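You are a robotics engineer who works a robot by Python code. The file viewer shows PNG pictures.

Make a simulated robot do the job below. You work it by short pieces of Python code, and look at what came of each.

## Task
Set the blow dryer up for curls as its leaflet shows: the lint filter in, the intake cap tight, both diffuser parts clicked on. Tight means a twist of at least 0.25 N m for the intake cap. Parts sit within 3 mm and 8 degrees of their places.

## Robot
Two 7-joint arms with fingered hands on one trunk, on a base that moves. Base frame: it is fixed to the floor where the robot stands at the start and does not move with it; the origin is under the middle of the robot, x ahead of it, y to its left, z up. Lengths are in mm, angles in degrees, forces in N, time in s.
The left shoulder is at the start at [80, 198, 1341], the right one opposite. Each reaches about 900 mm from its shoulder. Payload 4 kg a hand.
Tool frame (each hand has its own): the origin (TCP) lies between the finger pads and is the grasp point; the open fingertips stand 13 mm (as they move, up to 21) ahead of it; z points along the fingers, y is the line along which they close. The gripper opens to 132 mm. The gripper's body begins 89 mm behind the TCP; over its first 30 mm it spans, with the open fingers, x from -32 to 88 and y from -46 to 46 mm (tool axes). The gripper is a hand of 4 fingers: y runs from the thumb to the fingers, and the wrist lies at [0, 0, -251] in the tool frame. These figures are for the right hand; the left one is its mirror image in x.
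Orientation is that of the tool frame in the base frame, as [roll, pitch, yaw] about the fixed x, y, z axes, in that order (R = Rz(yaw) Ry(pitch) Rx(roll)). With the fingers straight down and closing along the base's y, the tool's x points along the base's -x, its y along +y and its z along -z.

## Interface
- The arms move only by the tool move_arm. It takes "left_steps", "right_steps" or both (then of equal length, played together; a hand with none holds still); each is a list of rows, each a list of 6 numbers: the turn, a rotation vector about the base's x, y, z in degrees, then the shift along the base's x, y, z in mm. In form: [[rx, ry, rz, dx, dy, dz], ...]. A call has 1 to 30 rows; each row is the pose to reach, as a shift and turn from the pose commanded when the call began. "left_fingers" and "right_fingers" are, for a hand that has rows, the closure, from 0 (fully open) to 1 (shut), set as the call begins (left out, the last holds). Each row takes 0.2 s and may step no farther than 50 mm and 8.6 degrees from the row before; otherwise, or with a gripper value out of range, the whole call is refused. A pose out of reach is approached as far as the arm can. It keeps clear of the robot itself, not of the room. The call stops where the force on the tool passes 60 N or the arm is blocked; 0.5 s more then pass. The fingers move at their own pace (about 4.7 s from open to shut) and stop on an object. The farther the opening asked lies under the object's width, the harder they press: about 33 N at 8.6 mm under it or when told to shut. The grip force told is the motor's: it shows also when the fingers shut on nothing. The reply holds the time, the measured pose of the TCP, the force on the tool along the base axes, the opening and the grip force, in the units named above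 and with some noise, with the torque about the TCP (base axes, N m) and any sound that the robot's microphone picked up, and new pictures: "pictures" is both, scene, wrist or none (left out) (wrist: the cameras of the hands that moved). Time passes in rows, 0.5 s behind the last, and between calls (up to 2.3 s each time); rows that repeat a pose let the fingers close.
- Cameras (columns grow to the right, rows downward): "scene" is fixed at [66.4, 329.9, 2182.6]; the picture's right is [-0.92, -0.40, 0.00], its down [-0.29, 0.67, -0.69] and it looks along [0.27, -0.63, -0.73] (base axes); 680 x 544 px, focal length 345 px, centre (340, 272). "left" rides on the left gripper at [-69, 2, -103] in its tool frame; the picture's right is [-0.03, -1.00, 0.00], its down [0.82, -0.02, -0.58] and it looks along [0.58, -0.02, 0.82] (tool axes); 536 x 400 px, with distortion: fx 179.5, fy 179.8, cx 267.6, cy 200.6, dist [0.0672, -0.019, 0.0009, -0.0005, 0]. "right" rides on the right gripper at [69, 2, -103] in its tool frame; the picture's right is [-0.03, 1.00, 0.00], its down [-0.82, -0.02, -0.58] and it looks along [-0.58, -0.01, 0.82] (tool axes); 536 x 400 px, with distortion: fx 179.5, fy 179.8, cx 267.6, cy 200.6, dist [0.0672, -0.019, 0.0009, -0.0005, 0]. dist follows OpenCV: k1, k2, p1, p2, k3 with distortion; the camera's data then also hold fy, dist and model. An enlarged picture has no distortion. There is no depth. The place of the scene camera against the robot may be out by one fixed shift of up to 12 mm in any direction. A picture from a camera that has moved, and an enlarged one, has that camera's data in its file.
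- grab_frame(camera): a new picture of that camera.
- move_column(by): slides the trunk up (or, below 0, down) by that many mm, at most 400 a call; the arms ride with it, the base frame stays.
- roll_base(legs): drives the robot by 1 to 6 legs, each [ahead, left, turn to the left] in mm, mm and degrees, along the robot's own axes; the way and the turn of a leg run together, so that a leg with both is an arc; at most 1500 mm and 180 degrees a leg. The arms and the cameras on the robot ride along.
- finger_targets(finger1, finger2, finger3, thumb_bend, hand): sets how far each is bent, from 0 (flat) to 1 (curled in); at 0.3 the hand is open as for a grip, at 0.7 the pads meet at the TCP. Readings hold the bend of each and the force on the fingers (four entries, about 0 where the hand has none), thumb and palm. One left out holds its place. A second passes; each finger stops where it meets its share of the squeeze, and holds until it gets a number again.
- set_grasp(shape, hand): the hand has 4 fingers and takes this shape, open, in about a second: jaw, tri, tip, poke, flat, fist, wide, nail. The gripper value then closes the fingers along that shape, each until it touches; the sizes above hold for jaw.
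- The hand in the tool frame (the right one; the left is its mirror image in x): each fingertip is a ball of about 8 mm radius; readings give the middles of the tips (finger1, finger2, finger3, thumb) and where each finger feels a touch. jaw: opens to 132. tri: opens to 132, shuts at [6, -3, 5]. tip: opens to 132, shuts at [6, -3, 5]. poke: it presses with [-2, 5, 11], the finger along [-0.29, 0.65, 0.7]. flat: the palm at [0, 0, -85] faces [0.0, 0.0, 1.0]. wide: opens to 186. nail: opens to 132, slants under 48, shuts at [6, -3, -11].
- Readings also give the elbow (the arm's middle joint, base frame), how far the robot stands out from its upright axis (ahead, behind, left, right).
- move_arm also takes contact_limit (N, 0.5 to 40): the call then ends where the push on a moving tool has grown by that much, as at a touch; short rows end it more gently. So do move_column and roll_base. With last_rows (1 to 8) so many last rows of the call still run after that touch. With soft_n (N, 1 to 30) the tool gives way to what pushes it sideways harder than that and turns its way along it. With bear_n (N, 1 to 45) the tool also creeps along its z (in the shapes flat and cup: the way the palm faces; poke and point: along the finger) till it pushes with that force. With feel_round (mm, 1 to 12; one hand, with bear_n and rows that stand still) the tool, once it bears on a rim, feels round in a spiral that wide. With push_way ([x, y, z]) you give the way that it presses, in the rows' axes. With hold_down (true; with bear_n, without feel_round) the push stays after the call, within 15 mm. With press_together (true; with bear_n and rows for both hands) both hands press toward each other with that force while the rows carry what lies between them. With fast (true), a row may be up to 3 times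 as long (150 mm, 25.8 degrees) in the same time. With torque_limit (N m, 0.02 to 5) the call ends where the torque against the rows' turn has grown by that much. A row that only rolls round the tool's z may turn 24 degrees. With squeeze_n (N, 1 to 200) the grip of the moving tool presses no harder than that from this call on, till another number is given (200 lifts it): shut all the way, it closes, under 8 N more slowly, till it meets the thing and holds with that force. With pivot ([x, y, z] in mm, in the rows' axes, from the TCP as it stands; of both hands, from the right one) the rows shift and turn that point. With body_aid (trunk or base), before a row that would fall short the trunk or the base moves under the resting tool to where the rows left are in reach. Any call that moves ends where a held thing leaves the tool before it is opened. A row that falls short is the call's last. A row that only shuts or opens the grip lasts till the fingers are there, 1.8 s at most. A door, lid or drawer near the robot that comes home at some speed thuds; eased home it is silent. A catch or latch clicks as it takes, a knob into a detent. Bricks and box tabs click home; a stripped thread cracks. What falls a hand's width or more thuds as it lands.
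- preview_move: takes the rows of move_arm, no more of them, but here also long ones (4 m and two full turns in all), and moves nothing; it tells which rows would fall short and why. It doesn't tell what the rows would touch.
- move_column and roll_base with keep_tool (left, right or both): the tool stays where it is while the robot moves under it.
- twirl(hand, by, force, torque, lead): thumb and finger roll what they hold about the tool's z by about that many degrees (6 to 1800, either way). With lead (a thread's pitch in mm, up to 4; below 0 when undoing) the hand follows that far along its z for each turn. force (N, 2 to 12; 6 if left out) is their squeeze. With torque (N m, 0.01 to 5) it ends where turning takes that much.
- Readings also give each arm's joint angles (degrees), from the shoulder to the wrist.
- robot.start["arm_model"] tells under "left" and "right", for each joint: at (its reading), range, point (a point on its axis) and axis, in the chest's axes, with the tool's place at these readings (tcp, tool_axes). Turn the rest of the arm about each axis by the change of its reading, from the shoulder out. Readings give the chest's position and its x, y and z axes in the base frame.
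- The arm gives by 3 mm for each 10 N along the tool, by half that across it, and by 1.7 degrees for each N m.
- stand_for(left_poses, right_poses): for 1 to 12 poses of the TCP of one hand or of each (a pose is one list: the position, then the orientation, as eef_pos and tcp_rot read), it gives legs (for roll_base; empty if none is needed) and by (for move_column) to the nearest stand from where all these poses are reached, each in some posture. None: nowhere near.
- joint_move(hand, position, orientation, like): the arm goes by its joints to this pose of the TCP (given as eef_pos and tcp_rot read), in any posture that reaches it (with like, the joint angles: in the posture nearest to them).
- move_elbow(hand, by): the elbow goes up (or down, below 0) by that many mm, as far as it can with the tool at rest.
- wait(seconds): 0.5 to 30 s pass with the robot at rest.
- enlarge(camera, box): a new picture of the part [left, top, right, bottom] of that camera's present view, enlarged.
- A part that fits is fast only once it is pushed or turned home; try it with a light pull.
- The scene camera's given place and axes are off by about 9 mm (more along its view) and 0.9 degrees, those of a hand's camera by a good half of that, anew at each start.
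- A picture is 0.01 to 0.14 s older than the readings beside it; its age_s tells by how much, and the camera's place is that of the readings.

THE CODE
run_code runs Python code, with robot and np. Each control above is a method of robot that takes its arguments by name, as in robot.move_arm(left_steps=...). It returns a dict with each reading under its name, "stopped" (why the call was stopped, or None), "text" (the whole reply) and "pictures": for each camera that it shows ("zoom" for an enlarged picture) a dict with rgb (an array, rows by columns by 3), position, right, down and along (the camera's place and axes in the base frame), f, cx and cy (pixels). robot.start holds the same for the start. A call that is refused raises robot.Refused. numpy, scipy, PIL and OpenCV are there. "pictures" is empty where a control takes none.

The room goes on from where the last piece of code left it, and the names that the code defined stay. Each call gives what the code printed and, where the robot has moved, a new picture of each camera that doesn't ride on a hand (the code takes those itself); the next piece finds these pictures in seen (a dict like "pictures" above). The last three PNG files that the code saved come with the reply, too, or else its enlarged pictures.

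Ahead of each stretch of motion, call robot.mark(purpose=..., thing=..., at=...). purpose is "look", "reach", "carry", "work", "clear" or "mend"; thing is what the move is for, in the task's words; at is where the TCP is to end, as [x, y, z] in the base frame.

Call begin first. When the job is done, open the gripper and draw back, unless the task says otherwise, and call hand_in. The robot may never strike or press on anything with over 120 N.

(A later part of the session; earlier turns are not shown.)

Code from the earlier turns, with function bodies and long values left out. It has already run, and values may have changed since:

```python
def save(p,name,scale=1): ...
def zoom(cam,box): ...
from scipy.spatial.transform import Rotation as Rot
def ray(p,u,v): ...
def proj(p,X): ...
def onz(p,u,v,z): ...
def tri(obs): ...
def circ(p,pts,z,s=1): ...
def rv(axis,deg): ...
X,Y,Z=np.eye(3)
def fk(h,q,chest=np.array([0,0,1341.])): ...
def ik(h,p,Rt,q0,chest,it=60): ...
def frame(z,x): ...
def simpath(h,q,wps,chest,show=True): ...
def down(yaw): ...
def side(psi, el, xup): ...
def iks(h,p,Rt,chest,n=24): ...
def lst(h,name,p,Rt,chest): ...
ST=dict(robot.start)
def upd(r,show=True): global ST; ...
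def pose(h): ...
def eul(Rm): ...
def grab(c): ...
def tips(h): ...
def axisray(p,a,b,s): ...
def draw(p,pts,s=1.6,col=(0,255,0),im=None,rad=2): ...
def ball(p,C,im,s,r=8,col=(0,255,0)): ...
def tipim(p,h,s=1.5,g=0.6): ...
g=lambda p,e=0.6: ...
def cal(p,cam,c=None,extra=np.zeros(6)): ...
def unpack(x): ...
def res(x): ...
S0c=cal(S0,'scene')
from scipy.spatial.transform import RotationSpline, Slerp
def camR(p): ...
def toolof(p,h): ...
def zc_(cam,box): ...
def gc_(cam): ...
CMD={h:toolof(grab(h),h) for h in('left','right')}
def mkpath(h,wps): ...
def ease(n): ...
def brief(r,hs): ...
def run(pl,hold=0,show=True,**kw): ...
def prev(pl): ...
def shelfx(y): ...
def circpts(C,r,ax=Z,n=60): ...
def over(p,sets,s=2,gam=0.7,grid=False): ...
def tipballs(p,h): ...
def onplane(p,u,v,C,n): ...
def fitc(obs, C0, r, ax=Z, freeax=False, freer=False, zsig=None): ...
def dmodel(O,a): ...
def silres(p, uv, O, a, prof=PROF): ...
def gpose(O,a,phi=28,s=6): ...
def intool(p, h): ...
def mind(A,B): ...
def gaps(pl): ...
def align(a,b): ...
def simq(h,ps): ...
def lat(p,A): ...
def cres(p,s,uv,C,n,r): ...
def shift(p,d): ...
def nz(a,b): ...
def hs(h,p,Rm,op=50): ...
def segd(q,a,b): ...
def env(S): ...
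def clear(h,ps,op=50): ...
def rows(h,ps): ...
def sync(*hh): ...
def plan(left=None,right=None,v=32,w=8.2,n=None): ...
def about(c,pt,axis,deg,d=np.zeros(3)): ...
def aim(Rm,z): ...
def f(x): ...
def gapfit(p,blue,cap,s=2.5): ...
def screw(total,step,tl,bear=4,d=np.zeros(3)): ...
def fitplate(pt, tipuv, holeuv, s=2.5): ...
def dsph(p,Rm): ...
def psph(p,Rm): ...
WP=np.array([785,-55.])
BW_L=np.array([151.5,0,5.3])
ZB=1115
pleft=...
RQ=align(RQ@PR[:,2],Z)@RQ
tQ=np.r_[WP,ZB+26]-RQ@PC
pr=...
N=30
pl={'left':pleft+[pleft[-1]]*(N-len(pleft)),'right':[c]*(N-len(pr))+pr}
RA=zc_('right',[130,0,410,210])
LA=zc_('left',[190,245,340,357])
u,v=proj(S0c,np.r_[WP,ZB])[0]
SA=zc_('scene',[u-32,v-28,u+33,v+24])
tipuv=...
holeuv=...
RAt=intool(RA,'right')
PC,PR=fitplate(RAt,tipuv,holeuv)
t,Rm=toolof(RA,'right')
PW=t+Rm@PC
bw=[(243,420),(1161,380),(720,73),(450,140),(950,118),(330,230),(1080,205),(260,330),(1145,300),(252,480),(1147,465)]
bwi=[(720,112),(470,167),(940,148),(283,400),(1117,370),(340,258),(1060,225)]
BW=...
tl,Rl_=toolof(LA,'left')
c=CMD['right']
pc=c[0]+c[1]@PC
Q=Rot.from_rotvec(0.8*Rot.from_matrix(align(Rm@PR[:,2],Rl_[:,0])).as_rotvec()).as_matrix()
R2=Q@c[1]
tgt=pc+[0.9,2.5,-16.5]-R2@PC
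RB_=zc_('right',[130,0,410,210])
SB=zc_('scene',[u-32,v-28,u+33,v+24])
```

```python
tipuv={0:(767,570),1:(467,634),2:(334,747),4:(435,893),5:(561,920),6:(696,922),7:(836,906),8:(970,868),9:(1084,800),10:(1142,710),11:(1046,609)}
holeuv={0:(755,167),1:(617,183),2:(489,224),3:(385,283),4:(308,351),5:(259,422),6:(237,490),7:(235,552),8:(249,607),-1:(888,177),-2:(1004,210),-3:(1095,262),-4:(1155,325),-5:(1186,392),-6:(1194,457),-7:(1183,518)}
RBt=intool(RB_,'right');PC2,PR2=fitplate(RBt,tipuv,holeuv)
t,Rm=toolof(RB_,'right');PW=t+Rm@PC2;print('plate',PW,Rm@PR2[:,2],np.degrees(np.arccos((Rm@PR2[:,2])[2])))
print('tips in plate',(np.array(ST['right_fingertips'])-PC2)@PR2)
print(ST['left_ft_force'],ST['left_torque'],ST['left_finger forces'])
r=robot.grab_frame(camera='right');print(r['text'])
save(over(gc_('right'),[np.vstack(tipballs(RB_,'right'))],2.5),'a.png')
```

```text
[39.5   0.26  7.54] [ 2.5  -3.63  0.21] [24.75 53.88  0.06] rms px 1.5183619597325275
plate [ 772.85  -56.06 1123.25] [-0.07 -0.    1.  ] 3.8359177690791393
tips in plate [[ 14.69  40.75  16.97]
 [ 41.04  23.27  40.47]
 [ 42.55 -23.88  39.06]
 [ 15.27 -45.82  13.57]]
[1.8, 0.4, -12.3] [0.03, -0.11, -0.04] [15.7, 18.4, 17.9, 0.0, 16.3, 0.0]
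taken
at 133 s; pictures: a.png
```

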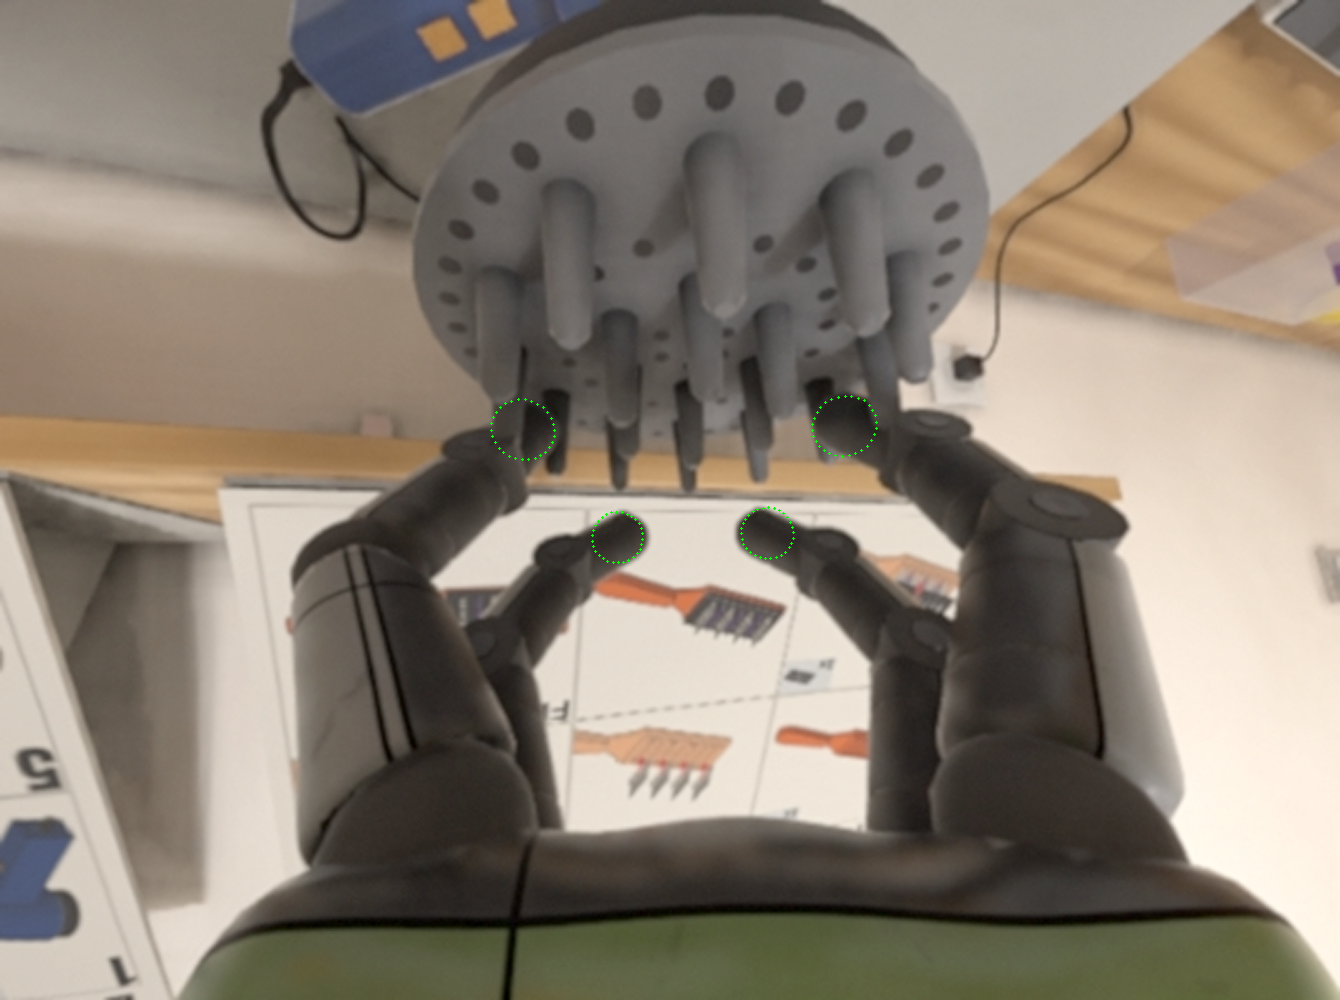

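```python
BWc=np.array([786.8,-55.5,1113.8])
c=CMD['right'];offR=np.array([-0.5,2.2,0.7])
Q=align(c[1]@PR2[:,2],Z);R2=Q@c[1];tgt=BWc+offR+[0,0,11]-R2@PC2;print(np.degrees(Rot.from_matrix(Q).as_rotvec()),tgt-c[0])
robot.mark(purpose='mend',thing='diffuser finger plate',at=list(map(float,tgt)))
r=run(plan(right=[(c[0]+[2,0,7.5],Slerp([0,1],Rot.from_matrix([c[1],R2]))(0.6).as_matrix()),(tgt,R2)],v=5,w=2))
RC_=zc_('right',[130,0,410,210]);save(over(RC_,[],2.5,0.55),'a.png')
SC=zc_('scene',[u-32,v-28,u+33,v+24]);save(over(SC,[],1.6,0.6),'c.png')
LC=zc_('left',[190,275,340,387]);save(over(LC,[],2.5),'b.png')
```

```text
[-0.48  4.5   0.  ] [15.8  -0.18  3.77]
right pos [812.8, -52.0, 1157.5] rot [178.4, 40.1, -165.7] F [-0.7, 0.5, 1.5] T [-0.07, 0.01, 0.07] w 56.8 g 0.1 
   ff [1.5, 0.0, 0.0, 0.0, 6.0, 0.1] bend [0.52, 0.53, 0.53, 0.53] tips [[17.3, 36.5, 5.7], [-17.9, 36.1, 6.1], [-18.0, -36.2, 5.8], [17.7, -37.0, 5.8]] 
   q [-21.3, -3.4, 70.3, 76.3, 43.5, -129.4, -38.8] cmd [ 811.1   -51.24 1157.32]
t: 134.6 | left_touch: [[-17.9, 36.9, 6.4], [18.2, 38.4, 7.0], [17.9, -37.8, 6.4], [-17.3, -37.5, 5.6]] | right_touch: [[16.0, 42.3, 4.8], -, -, [20.0, -40.5, -0.3]] | right joints allow a turn about the tool's z of: [220.0, -160.0] | chest position: [232.5, -34.6, 1327.5] | stops so far: 3 | stopped in row 7 (right hand): the held thing left the tool; the commanded pose is now the measured one
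at 135 s; pictures: scene, a.png, c.png, b.png
```

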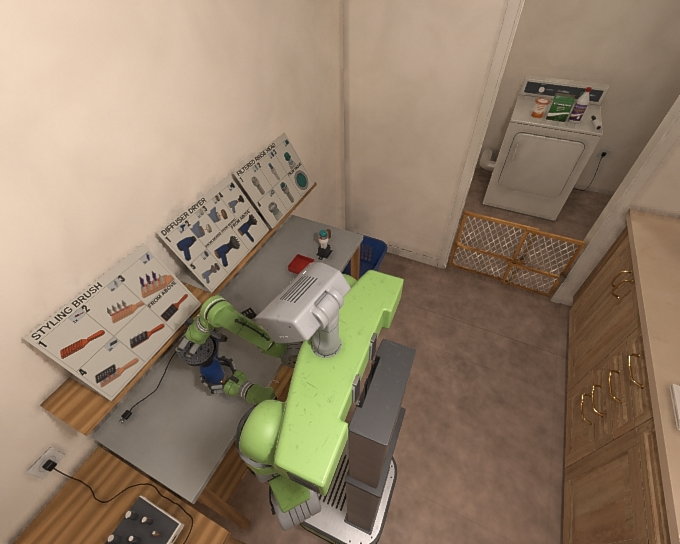

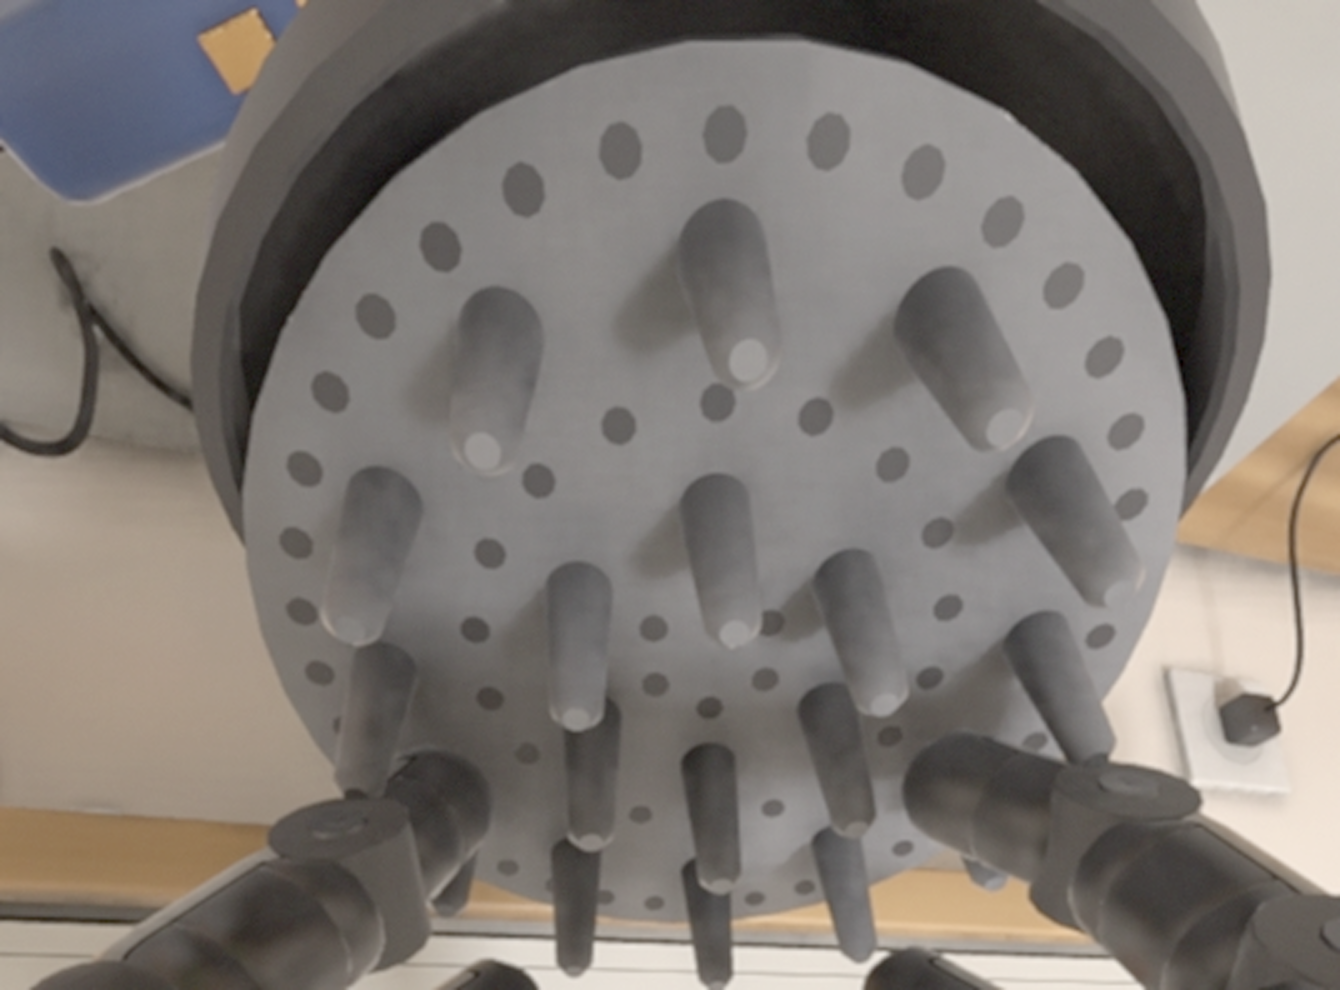

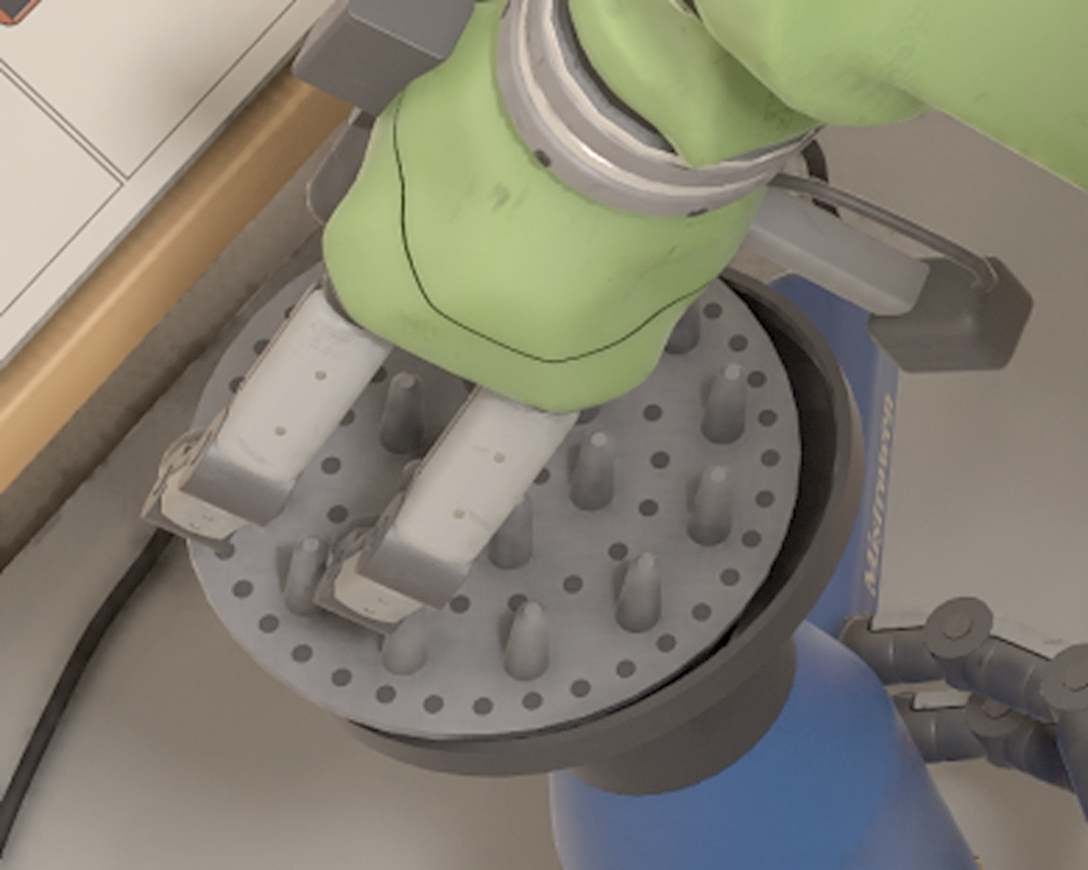

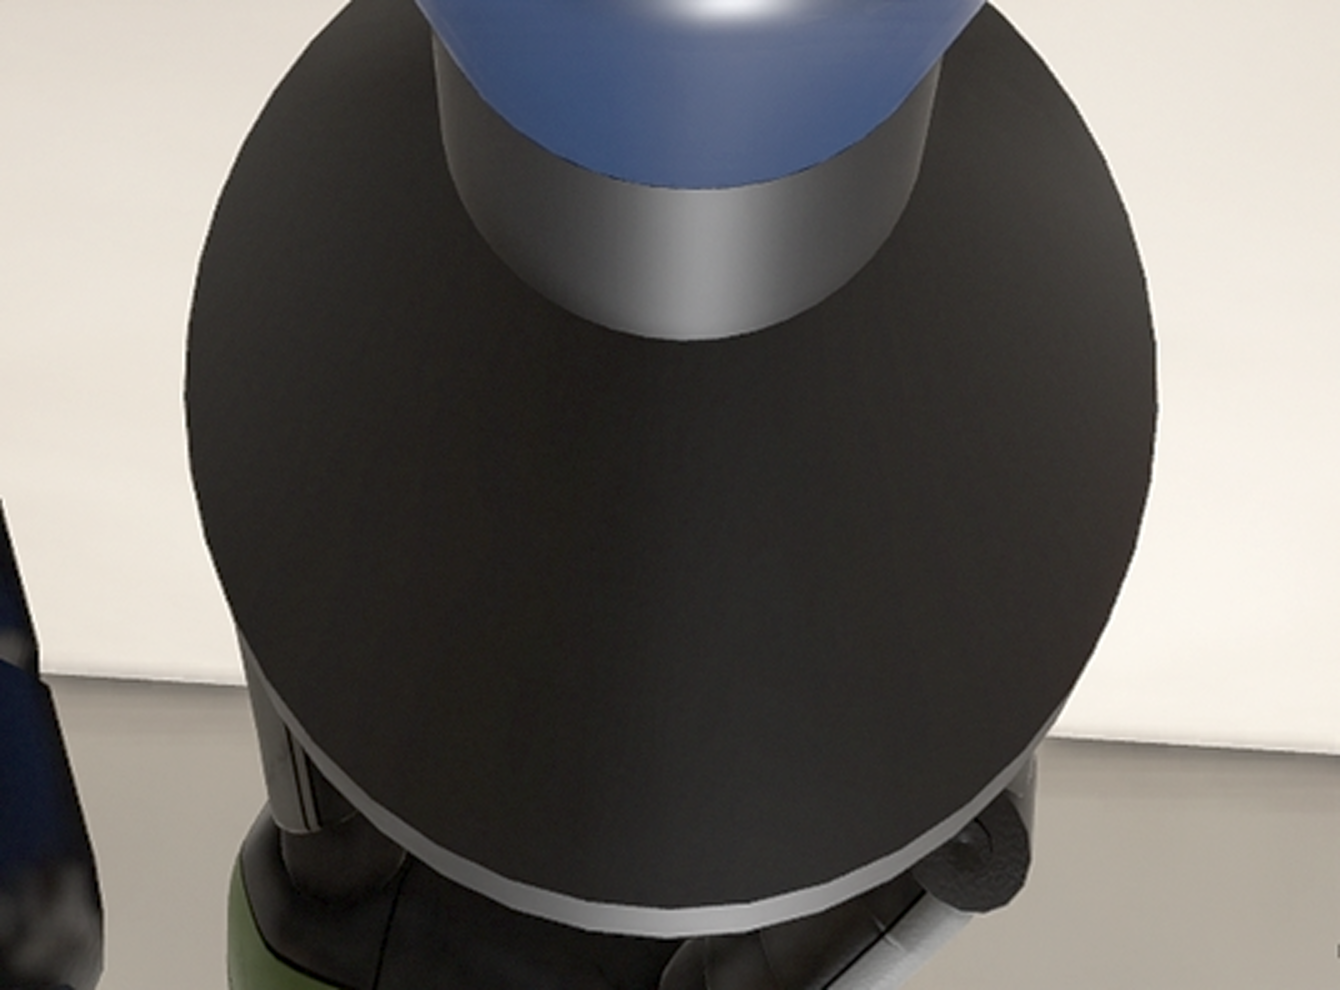

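```python
tipuv={0:(748,360),1:(482,451),2:(355,631),5:(575,971),6:(714,987),7:(858,957),10:(1121,592),11:(1005,428)}
holeuv={0:(725,134),1:(620,150),2:(523,189),3:(440,246),4:(375,316),5:(330,392),6:(304,468),7:(296,543),8:(302,611),9:(319,672),-1:(828,141),-2:(923,171),-3:(1003,221),-4:(1063,285),-5:(1104,357),-6:(1126,431),-9:(1100,636),17:(654,903),-17:(755,898),-16:(805,887),-14:(903,848),14:(508,867)}
PC3,PR3=fitplate(intool(RC_,'right'),tipuv,holeuv)
t,Rm=toolof(RC_,'right');PW=t+Rm@PC3;print('plate',PW,Rm@PR3,np.degrees(np.arccos((Rm@PR3[:,2])[2])))
print('tips in plate',(np.array(ST['right_fingertips'])-PC3)@PR3); print('tips',t+np.array(ST['right_fingertips'])@Rm.T)
bw=[(191,370),(1271,270),(230,210),(320,65),(1240,140),(1170,15),(205,455),(1250,390),(1200,490),(235,525)]
BW,_=fitc([(RC_,2.5,bw)],BWc,60.6,Z);BW,_=fitc([(RC_,2.5,bw)],BWc,60.6,Z,zsig=0.3,freer=True)
fitc([(RC_,2.5,[(240,310),(300,175),(400,65),(1205,230),(1150,95),(1208,300)])],BW,57,Z,freer=True,zsig=0.1)
print(ST['left_ft_force'],ST['left_torque'])
save(over(gc_('right'),[np.vstack(tipballs(RC_,'right')),circpts(BW,60.6)],2.5),'a.png')
```

```text
[34.81  1.56 15.87] [  1.41 -25.71  -0.7 ] [24.76 53.7   0.06] rms px 1.009392470602831
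plate [ 794.68  -53.46 1122.8 ] [[ 0.9  -0.25 -0.36]
 [ 0.23  0.97 -0.09]
 [ 0.37 -0.01  0.93]] 21.778271269970997
tips in plate [[ 13.36  34.55  16.09]
 [ 46.91  33.94  26.74]
 [ 47.07 -38.34  25.1 ]
 [ 13.17 -38.92  13.88]]
tips [[ 792.25  -18.26 1142.45]
 [ 818.71  -11.9  1164.79]
 [ 837.5   -81.71 1163.84]
 [ 811.23  -89.25 1140.85]]
C [ 785.51  -55.02 1111.37] axis [-0.0, -0.0, 1.0] r 60.60 rms 0.44
C [ 782.7   -56.07 1113.84] axis [-0.0, -0.0, 1.0] r 58.75 rms 0.43
C [ 779.75  -57.47 1113.84] axis [-0.0, 0.0, 1.0] r 52.92 rms 0.34
[-0.5, 1.7, -7.1] [0.01, 0.11, -0.02]
at 135 s; pictures: a.png
```

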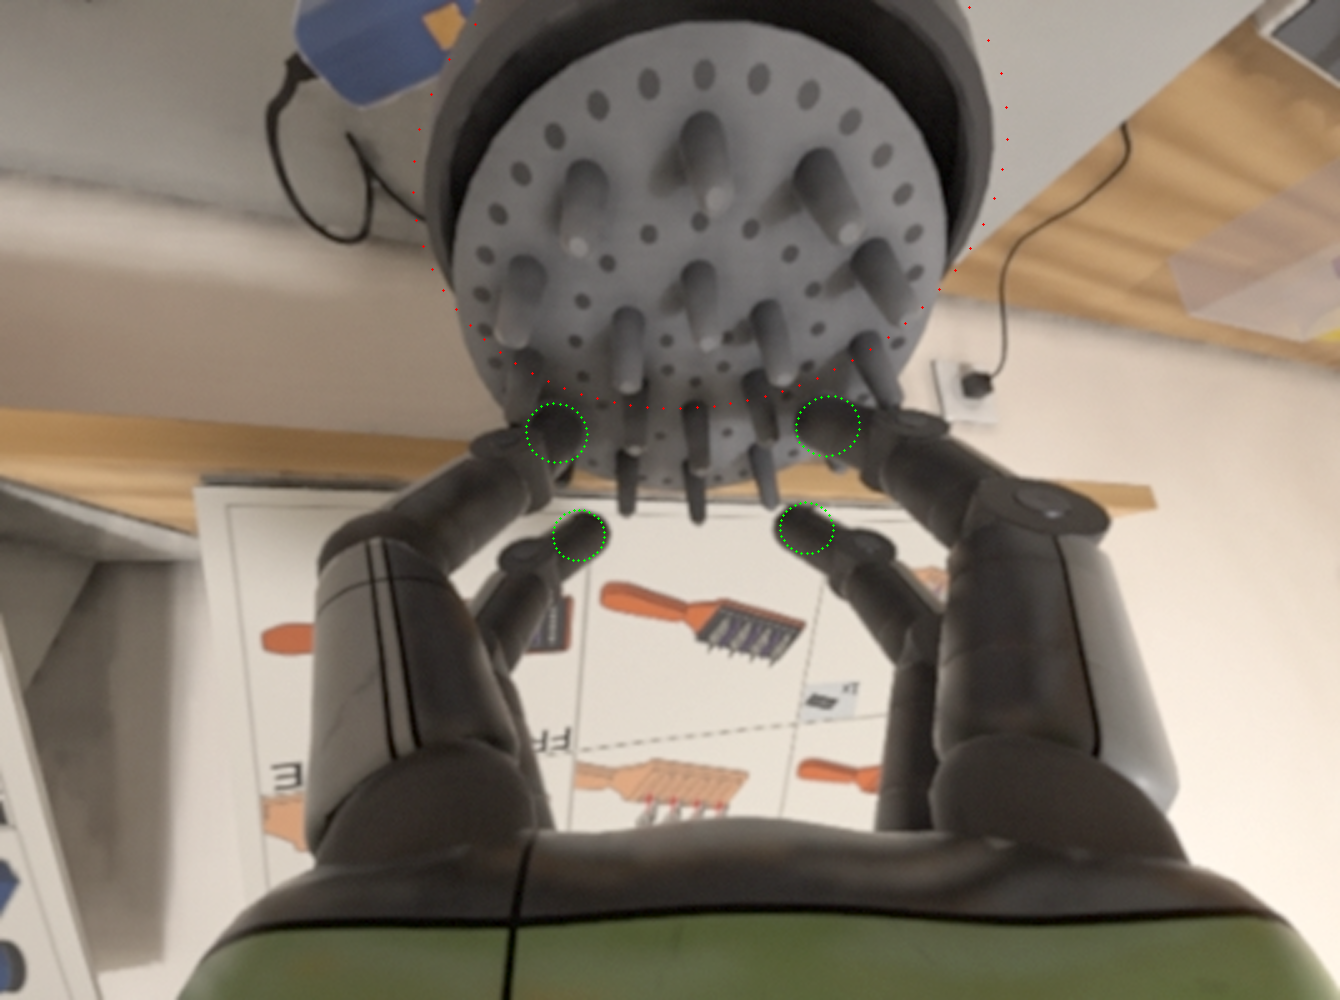

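```python
BW=np.array([785.5,-55.0,1111.4]);c=CMD['right']
PRw=Rm@PR3;Q=Rot.from_matrix(align(PRw[:,2],Z)).as_rotvec()
e0=(PW-BW)*[1,1,0]
def wp(fr,d,h):
    R2=Rot.from_rotvec(Q*fr).as_matrix()@Rm;return (BW+e0*d+h*Z-R2@PC3,R2)
pl=plan(right=[wp(.5,.86,8.7),wp(.82,.43,7),wp(1,0,5.8)],v=4,w=2.6);print(len(pl['right']),clear('right',pl['right'][-1:]),simq('right',pl['right'])[-1]);prev(pl)
robot.mark(purpose='mend',thing='diffuser finger plate',at=list(map(float,pl['right'][-1][0])))
r=run(pl,contact_limit=8);print(ST['left_ft_force'])
RD=zc_('right',[130,0,410,210]);save(over(RD,[],2.5,0.55),'a.png')
SD=zc_('scene',[u-32,v-28,u+33,v+24]);save(over(SD,[],1.6,0.6),'c.png')
```

```text
12 [(45, 273, 193)] [ -20.   13.   79.   40.   62. -150.  -23.    0.  230.]
every row is in reach
right fingertips at the last pose, as now bent (base frame): [[790.0, -18.0, 1134.0], [823.0, -11.0, 1145.0], [842.0, -80.0, 1142.0], [809.0, -90.0, 1131.0]]
right pos [814.5, -50.8, 1143.5] rot [178.3, 18.1, -165.8] F [0.5, -1.0, 1.5] T [-0.01, 0.01, 0.01] w 58.9 g 0.0 
   ff [0.9, 0.0, 0.4, 0.0, 1.2, 0.0] bend [0.52, 0.52, 0.52, 0.52] tips [[17.9, 38.2, 5.4], [-18.2, 37.9, 5.2], [-17.2, -37.2, 5.2], [17.5, -37.7, 5.3]] 
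   q [-20.0, 12.9, 79.3, 39.4, 61.3, -149.7, -23.0] cmd [ 813.23  -50.08 1143.14]
t: 137.5 | left_touch: [[-17.6, 37.2, 5.6], [18.3, 38.1, 5.9], [17.8, -38.5, 5.8], [-17.1, -38.0, 6.6]] | right_touch: [[24.5, 42.0, 6.6], -, [-15.0, -37.7, 14.5], [24.1, -42.2, 3.3]] | right joints allow a turn about the tool's z of: [200.0, -160.0] | chest position: [232.8, -34.0, 1327.6] | stops so far: 3
[-0.8, 0.3, -7.3]
at 137 s; pictures: scene, a.png, c.png
```

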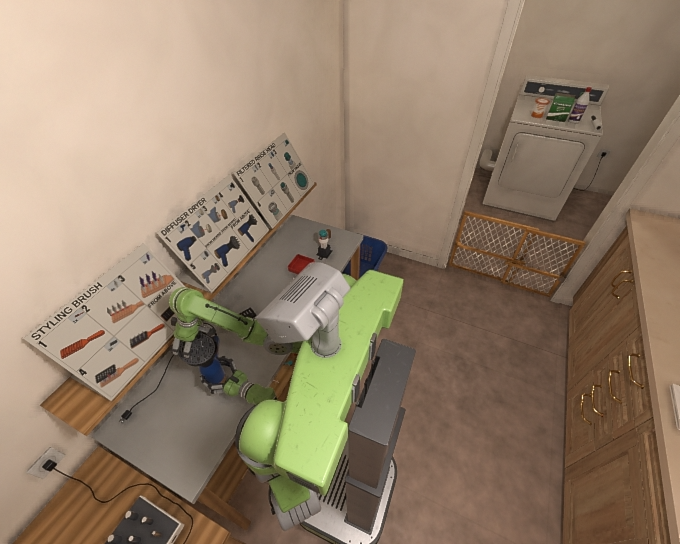

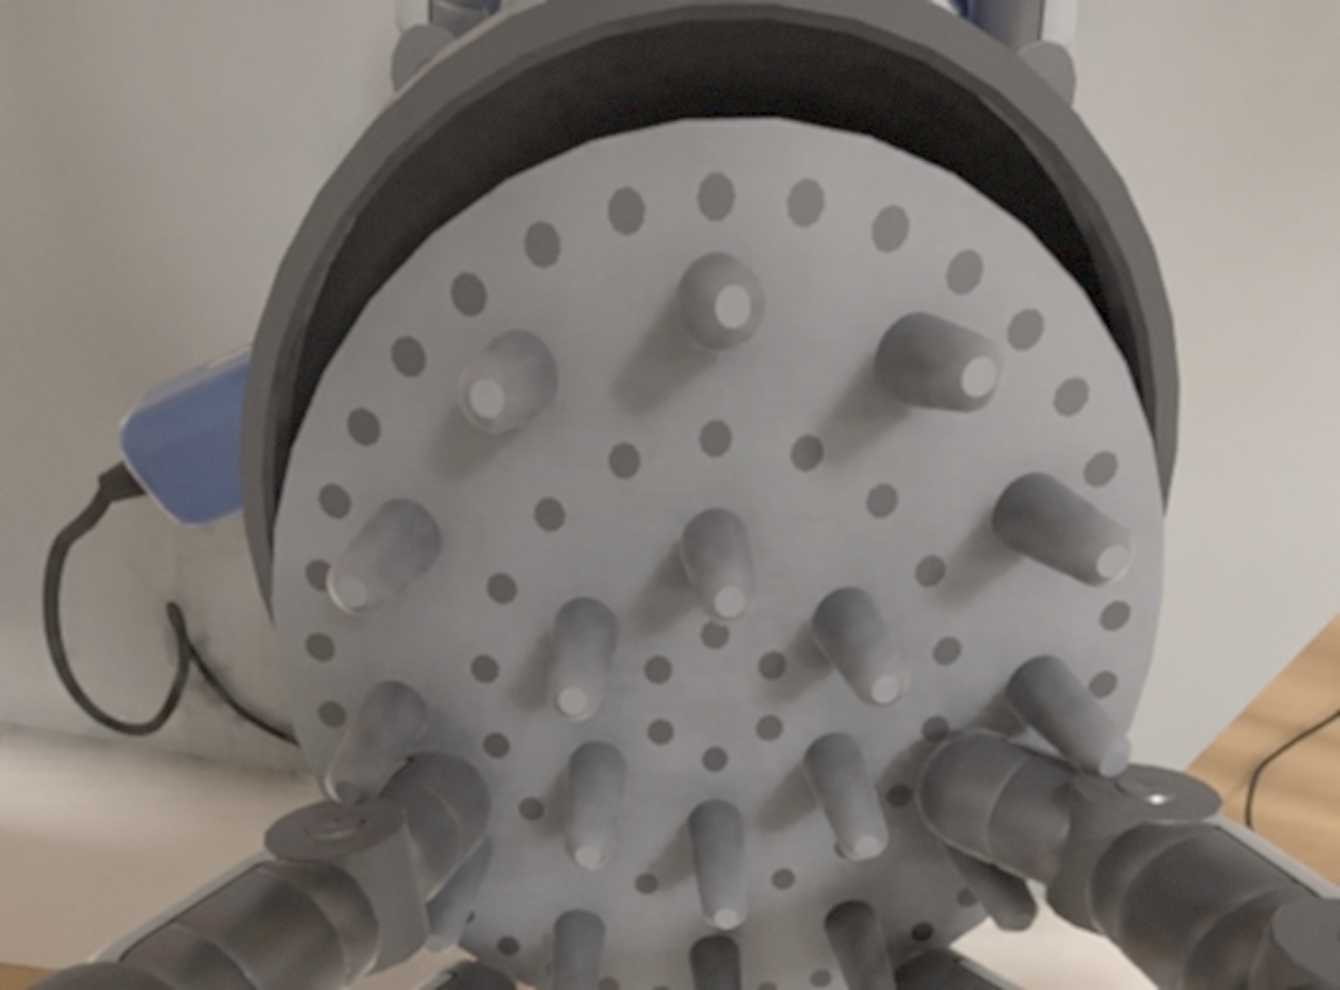

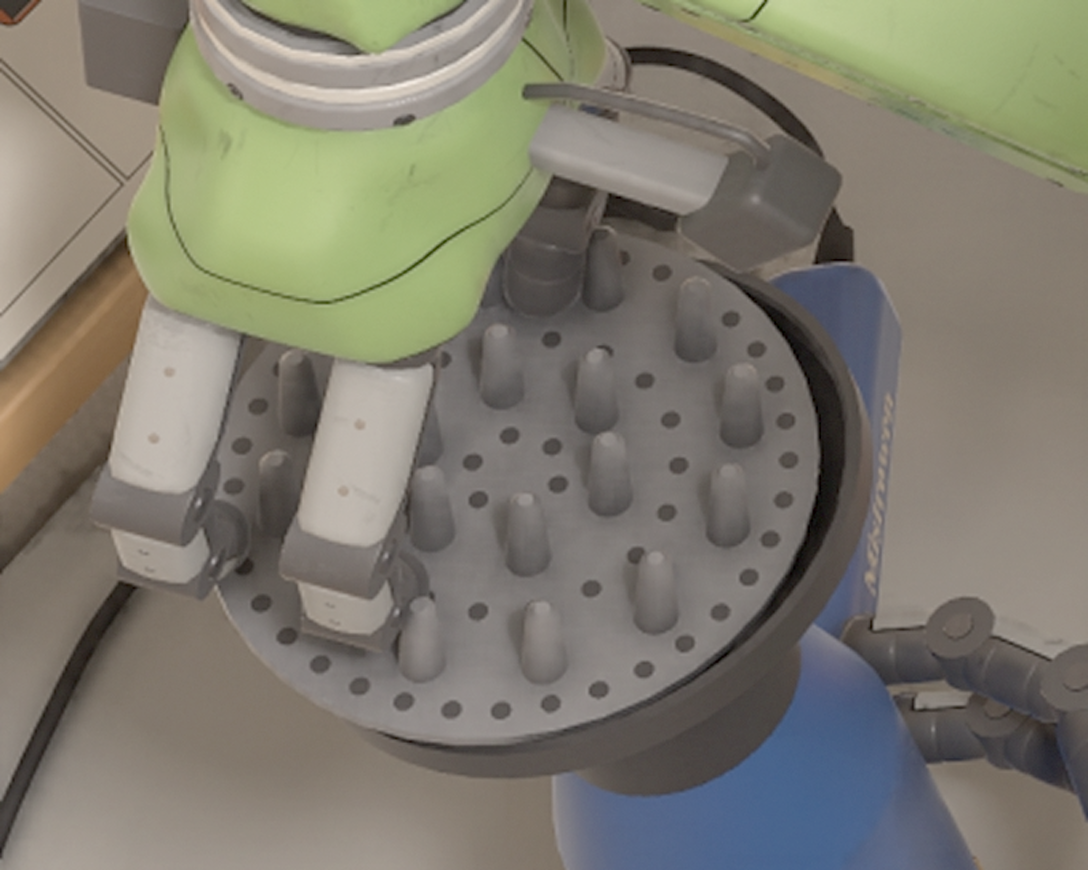

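```python
RD=zc_('right',[130,0,410,210]);print(RD['rgb'].shape)
SD=zc_('scene',[270,130,400,234])
```

```text
(396, 536, 3)
at 137 s; pictures: 262_zoom.png, 263_zoom.png
```

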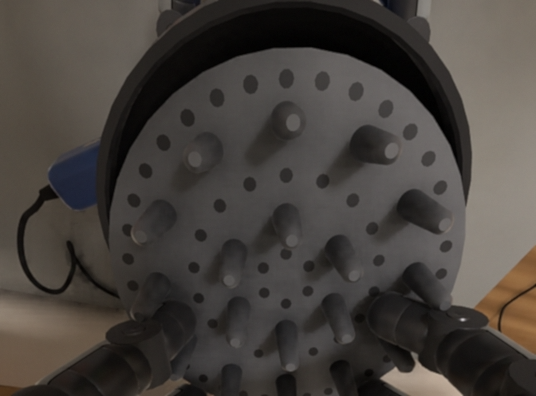

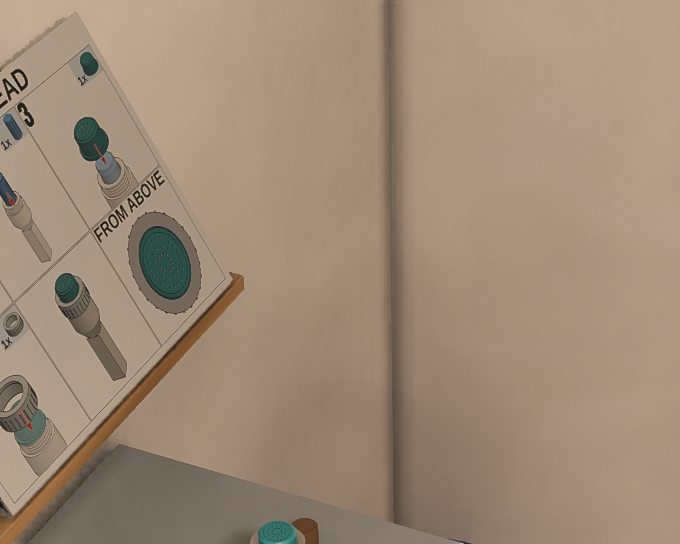

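```python
tips={0:(732,305),1:(486,398),2:(350,592),10:(1113,563),11:(979,376)}
holes={0:(716,196),1:(626,210),2:(542,244),3:(469,293),4:(408,356),5:(364,426),6:(335,501),8:(320,647),9:(332,714),-1:(806,201),-2:(890,228),-3:(965,271),-4:(1026,329),-5:(1071,396),-6:(1100,469),-8:(1115,615),-9:(1103,684)}
pt=intool(RD,'right');c_,R_=fitplate(pt,tips,holes)
tR,RR=toolof(RD,'right');Pw=tR+RR@c_;PRw=RR@R_
print('plate',Pw,'normal',PRw[:,2].round(3).tolist(),'tilt',np.degrees(np.arccos(PRw[2,2])),'az',np.degrees(np.arctan2(PRw[1,2],PRw[0,2])))
rim=[(242,430),(1179,400),(330,175),(1100,150),(450,52),(1000,45),(262,580),(1168,500)]
Cb,nb=fitc([(RD,2.5,rim)],BW,60.6)
print(Pw-Cb)
S0=gc_('scene');u,v=proj(S0,BW)[0];print(u,v)
SD=zc_('scene',[u-50,v-40,u+50,v+40])
save(over(SD,[],2,0.6),'a.png')
save(over(RD,[circpts(Cb,60.6),circpts(Pw,59.3,PRw[:,2]),circpts(Cb,55.5)],2.5,0.6),'b.png')
Rf=gc_('right');save(over(Rf,[circpts(Cb,60.6),circpts(Pw,59.3,PRw[:,2])]+tipballs(Rf,'right'),2.5,0.6),'c.png')
```

```text
[29.26  1.98 13.83] [ -0.23 -42.42  -0.32] [24.98 53.55 -0.01] rms px 0.5379241835463252
plate [ 791.08  -52.17 1121.13] normal [-0.269, -0.096, 0.958] tilt 16.631359390556362 az -160.31659792804282
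C [ 784.09  -54.43 1109.43] axis [0.0, -0.0, 1.0] r 60.60 rms 0.36
[ 6.99  2.26 11.7 ]
198.9757752786642 349.46519868038837
at 137 s; pictures: a.png, b.png, c.png
```

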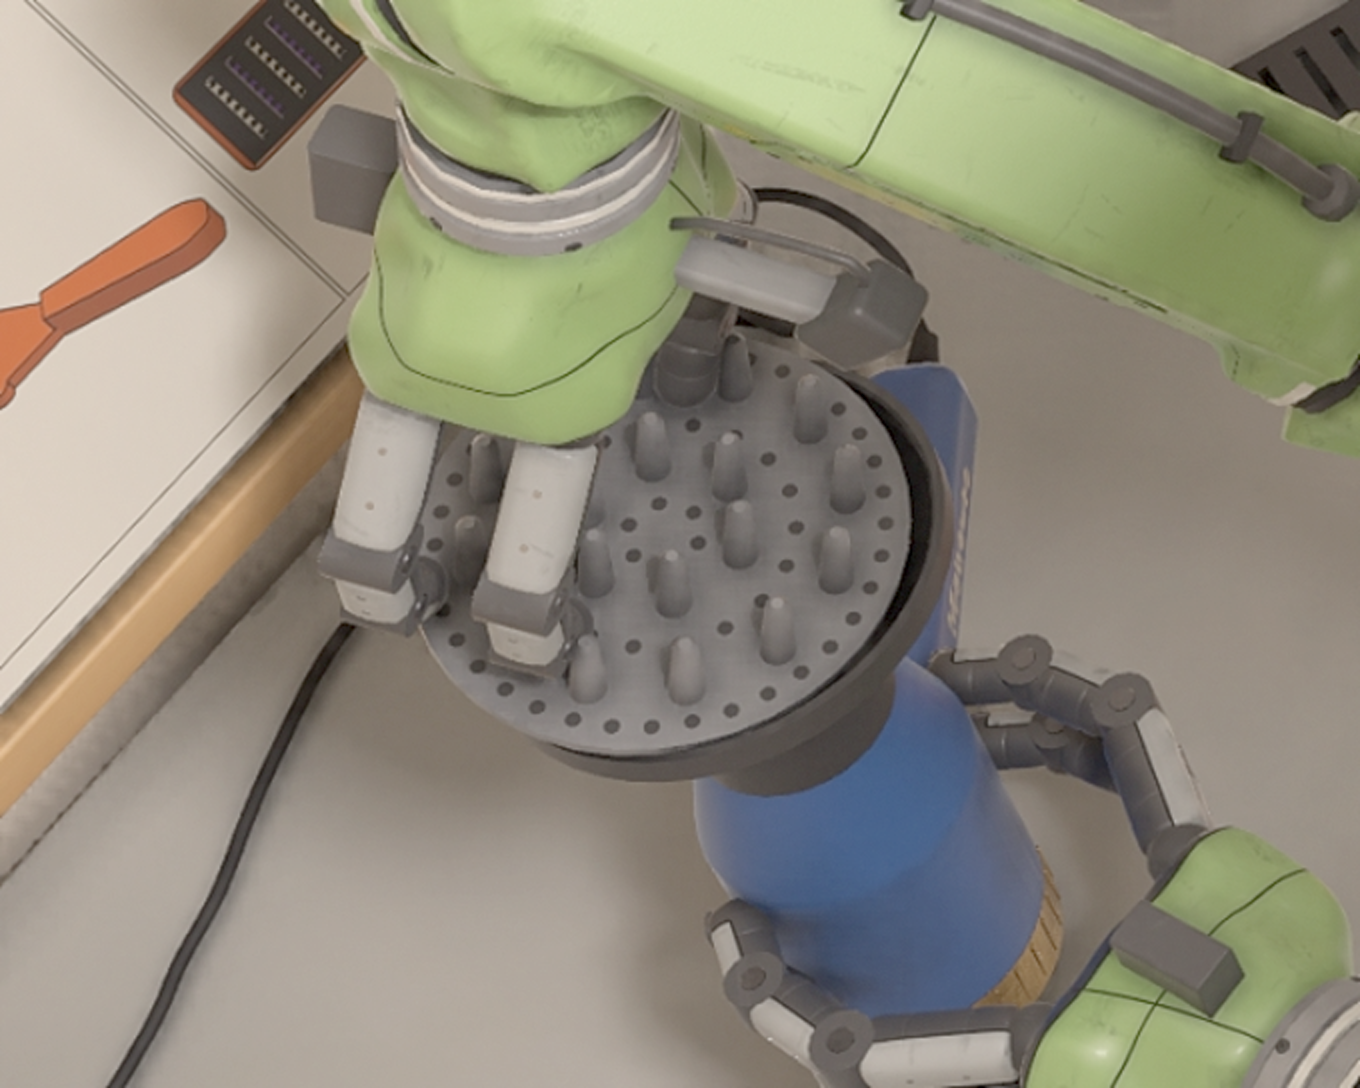

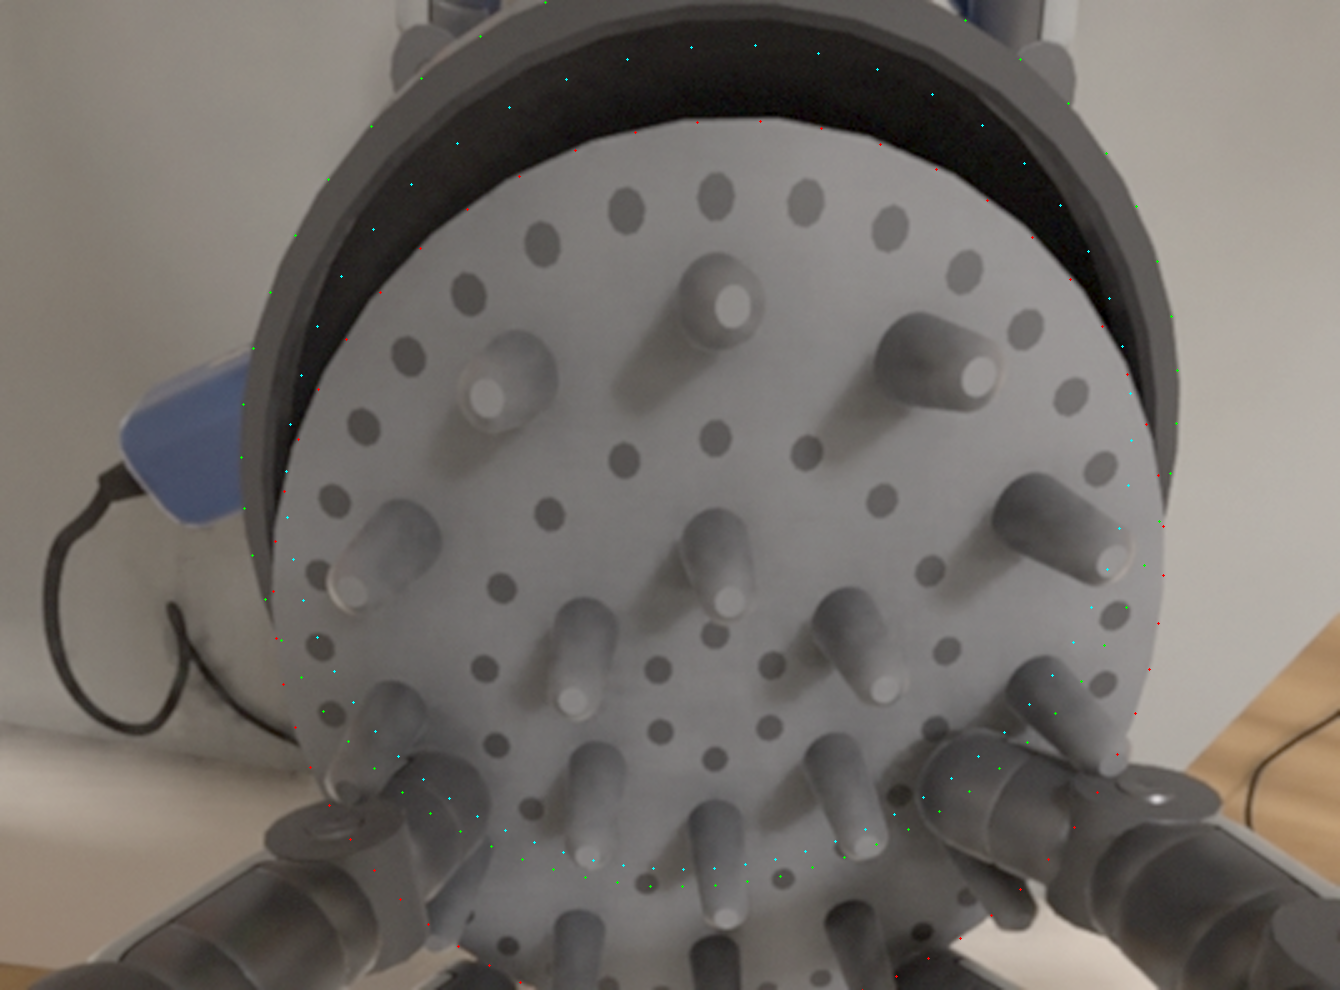

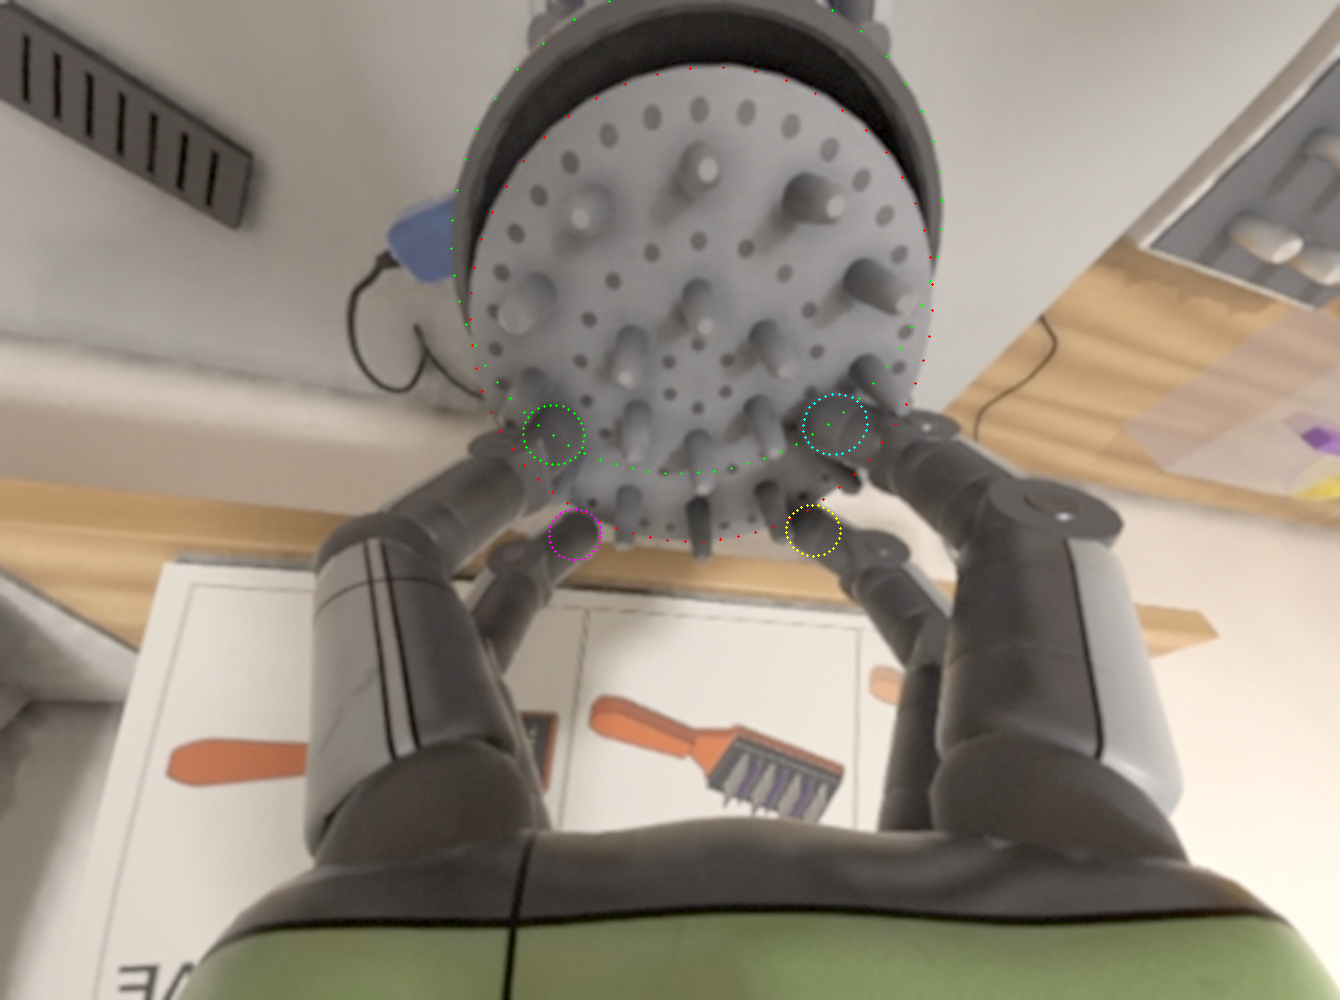

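```python
am=robot.start['arm_model']['right']
print([j['range'] for j in am['joints']] if 'joints' in am else am)
PC2=c_.copy();PR2=R_.copy()
BWn=(Cb+BW)/2;print(BWn, 'CMD',CMD['right'][0],'meas',tR)
def target(nrm,cen):
    Q=align(PRw[:,2],nrm);Rn=Q@RR
    return cen-Rn@PC2,Rn
for tilt in(0,4,8):
    az=np.radians(-165);n_=np.array([np.cos(az)*np.sin(np.radians(tilt)),np.sin(az)*np.sin(np.radians(tilt)),np.cos(np.radians(tilt))])
    T=target(n_,Cb+Z*11);print(tilt,T[0],Rot.from_matrix(T[1]).as_euler('xyz',degrees=True))
    pl=plan(right=[T],v=8,w=4);print(simq('right',pl['right']));print(clear('right',pl['right'],38)[-1]);prev(pl)
```

```text
{'at': [6.89, -43.51, 88.81, 72.75, 105.83, 163.86, 8.94], 'range': [[-107.0, 107.0], [-66.0, 124.0], [-26.0, 95.0], [2.0, 147.0], [-164.0, 164.0], [-164.0, 164.0], [-172.0, 172.0]], 'point': [[78.5, -197.2, 100.3], [78.6, -197.3, 0.3], [-36.1, -183.4, -121.7], [107.7, -200.8, -214.0], [210.0, -213.2, -199.8], [391.7, -235.1, -102.0], [391.8, -235.1, -172.0]], 'axis': [[0.0011, -0.0002, -1.0], [-0.1199, -0.9928, 0.0001], [-0.1199, -0.9928, 0.0001], [-0.1199, -0.9928, 0.0001], [0.8757, -0.1057, 0.4712], [0.856, 0.1344, -0.4991], [0.0012, -0.0002, -1.0]], 'slides': [False, False, False, False, False, False, False], 'tcp': [392.0, -235.1, -353.4], 'tool_axes': [[-1.0, 0.0, -0.0012], [0.0, 1.0, -0.0002], [0.0012, -0.0002, -1.0]]}
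[ 784.8   -54.72 1110.41] CMD [ 813.23  -50.08 1143.14] meas [ 814.45  -48.64 1143.34]
0 [ 812.53  -49.09 1135.06] [-179.91    1.58 -165.48]
[[ -20.   13.   80.   38.   62. -150.  -22.    0.  231.]
 [ -20.   16.   80.   34.   63. -152.  -21.    0.  236.]
 [ -20.   20.   79.   28.   65. -154.  -19.    0.  245.]
 [ -20.   24.   79.   22.   67. -156.  -17.    0.  254.]
 [ -20.   28.   77.   16.   68. -158.  -16.    0.  263.]
 [ -20.   32.   75.   12.   69. -159.  -15.    0.  270.]
 [ -20.   33.   75.   11.   70. -159.  -15.    0.  273.]]
(46, 271, 193)
every row is in reach
right fingertips at the last pose, as now bent (base frame): [[787.0, -17.0, 1129.0], [822.0, -8.0, 1131.0], [840.0, -81.0, 1130.0], [806.0, -90.0, 1129.0]]
4 [ 811.48  -49.39 1137.04] [-179.95    5.58 -165.53]
[[ -20.   14.   80.   37.   62. -151.  -22.    0.  232.]
 [ -20.   17.   80.   31.   64. -153.  -20.    0.  240.]
 [ -20.   21.   79.   25.   66. -155.  -18.    0.  248.]
 [ -20.   25.   78.   20.   67. -157.  -17.    0.  256.]
 [ -20.   27.   78.   17.   68. -158.  -16.    0.  260.]]
(47, 272, 194)
every row is in reach
right fingertips at the last pose, as now bent (base frame): [[786.0, -17.0, 1130.0], [821.0, -8.0, 1134.0], [840.0, -81.0, 1134.0], [805.0, -90.0, 1130.0]]
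8 [ 810.3   -49.73 1138.94] [-179.99    9.58 -165.58]
[[ -20.   14.   80.   37.   62. -151.  -22.    0.  232.]
 [ -20.   17.   80.   32.   64. -153.  -20.    0.  238.]
 [ -20.   20.   80.   27.   65. -155.  -18.    0.  245.]
 [ -20.   21.   80.   24.   66. -156.  -17.    0.  248.]]
(49, 273, 194)
every row is in reach
right fingertips at the last pose, as now bent (base frame): [[786.0, -18.0, 1131.0], [820.0, -9.0, 1137.0], [839.0, -81.0, 1137.0], [804.0, -90.0, 1131.0]]
at 137 s; pictures: scene
```

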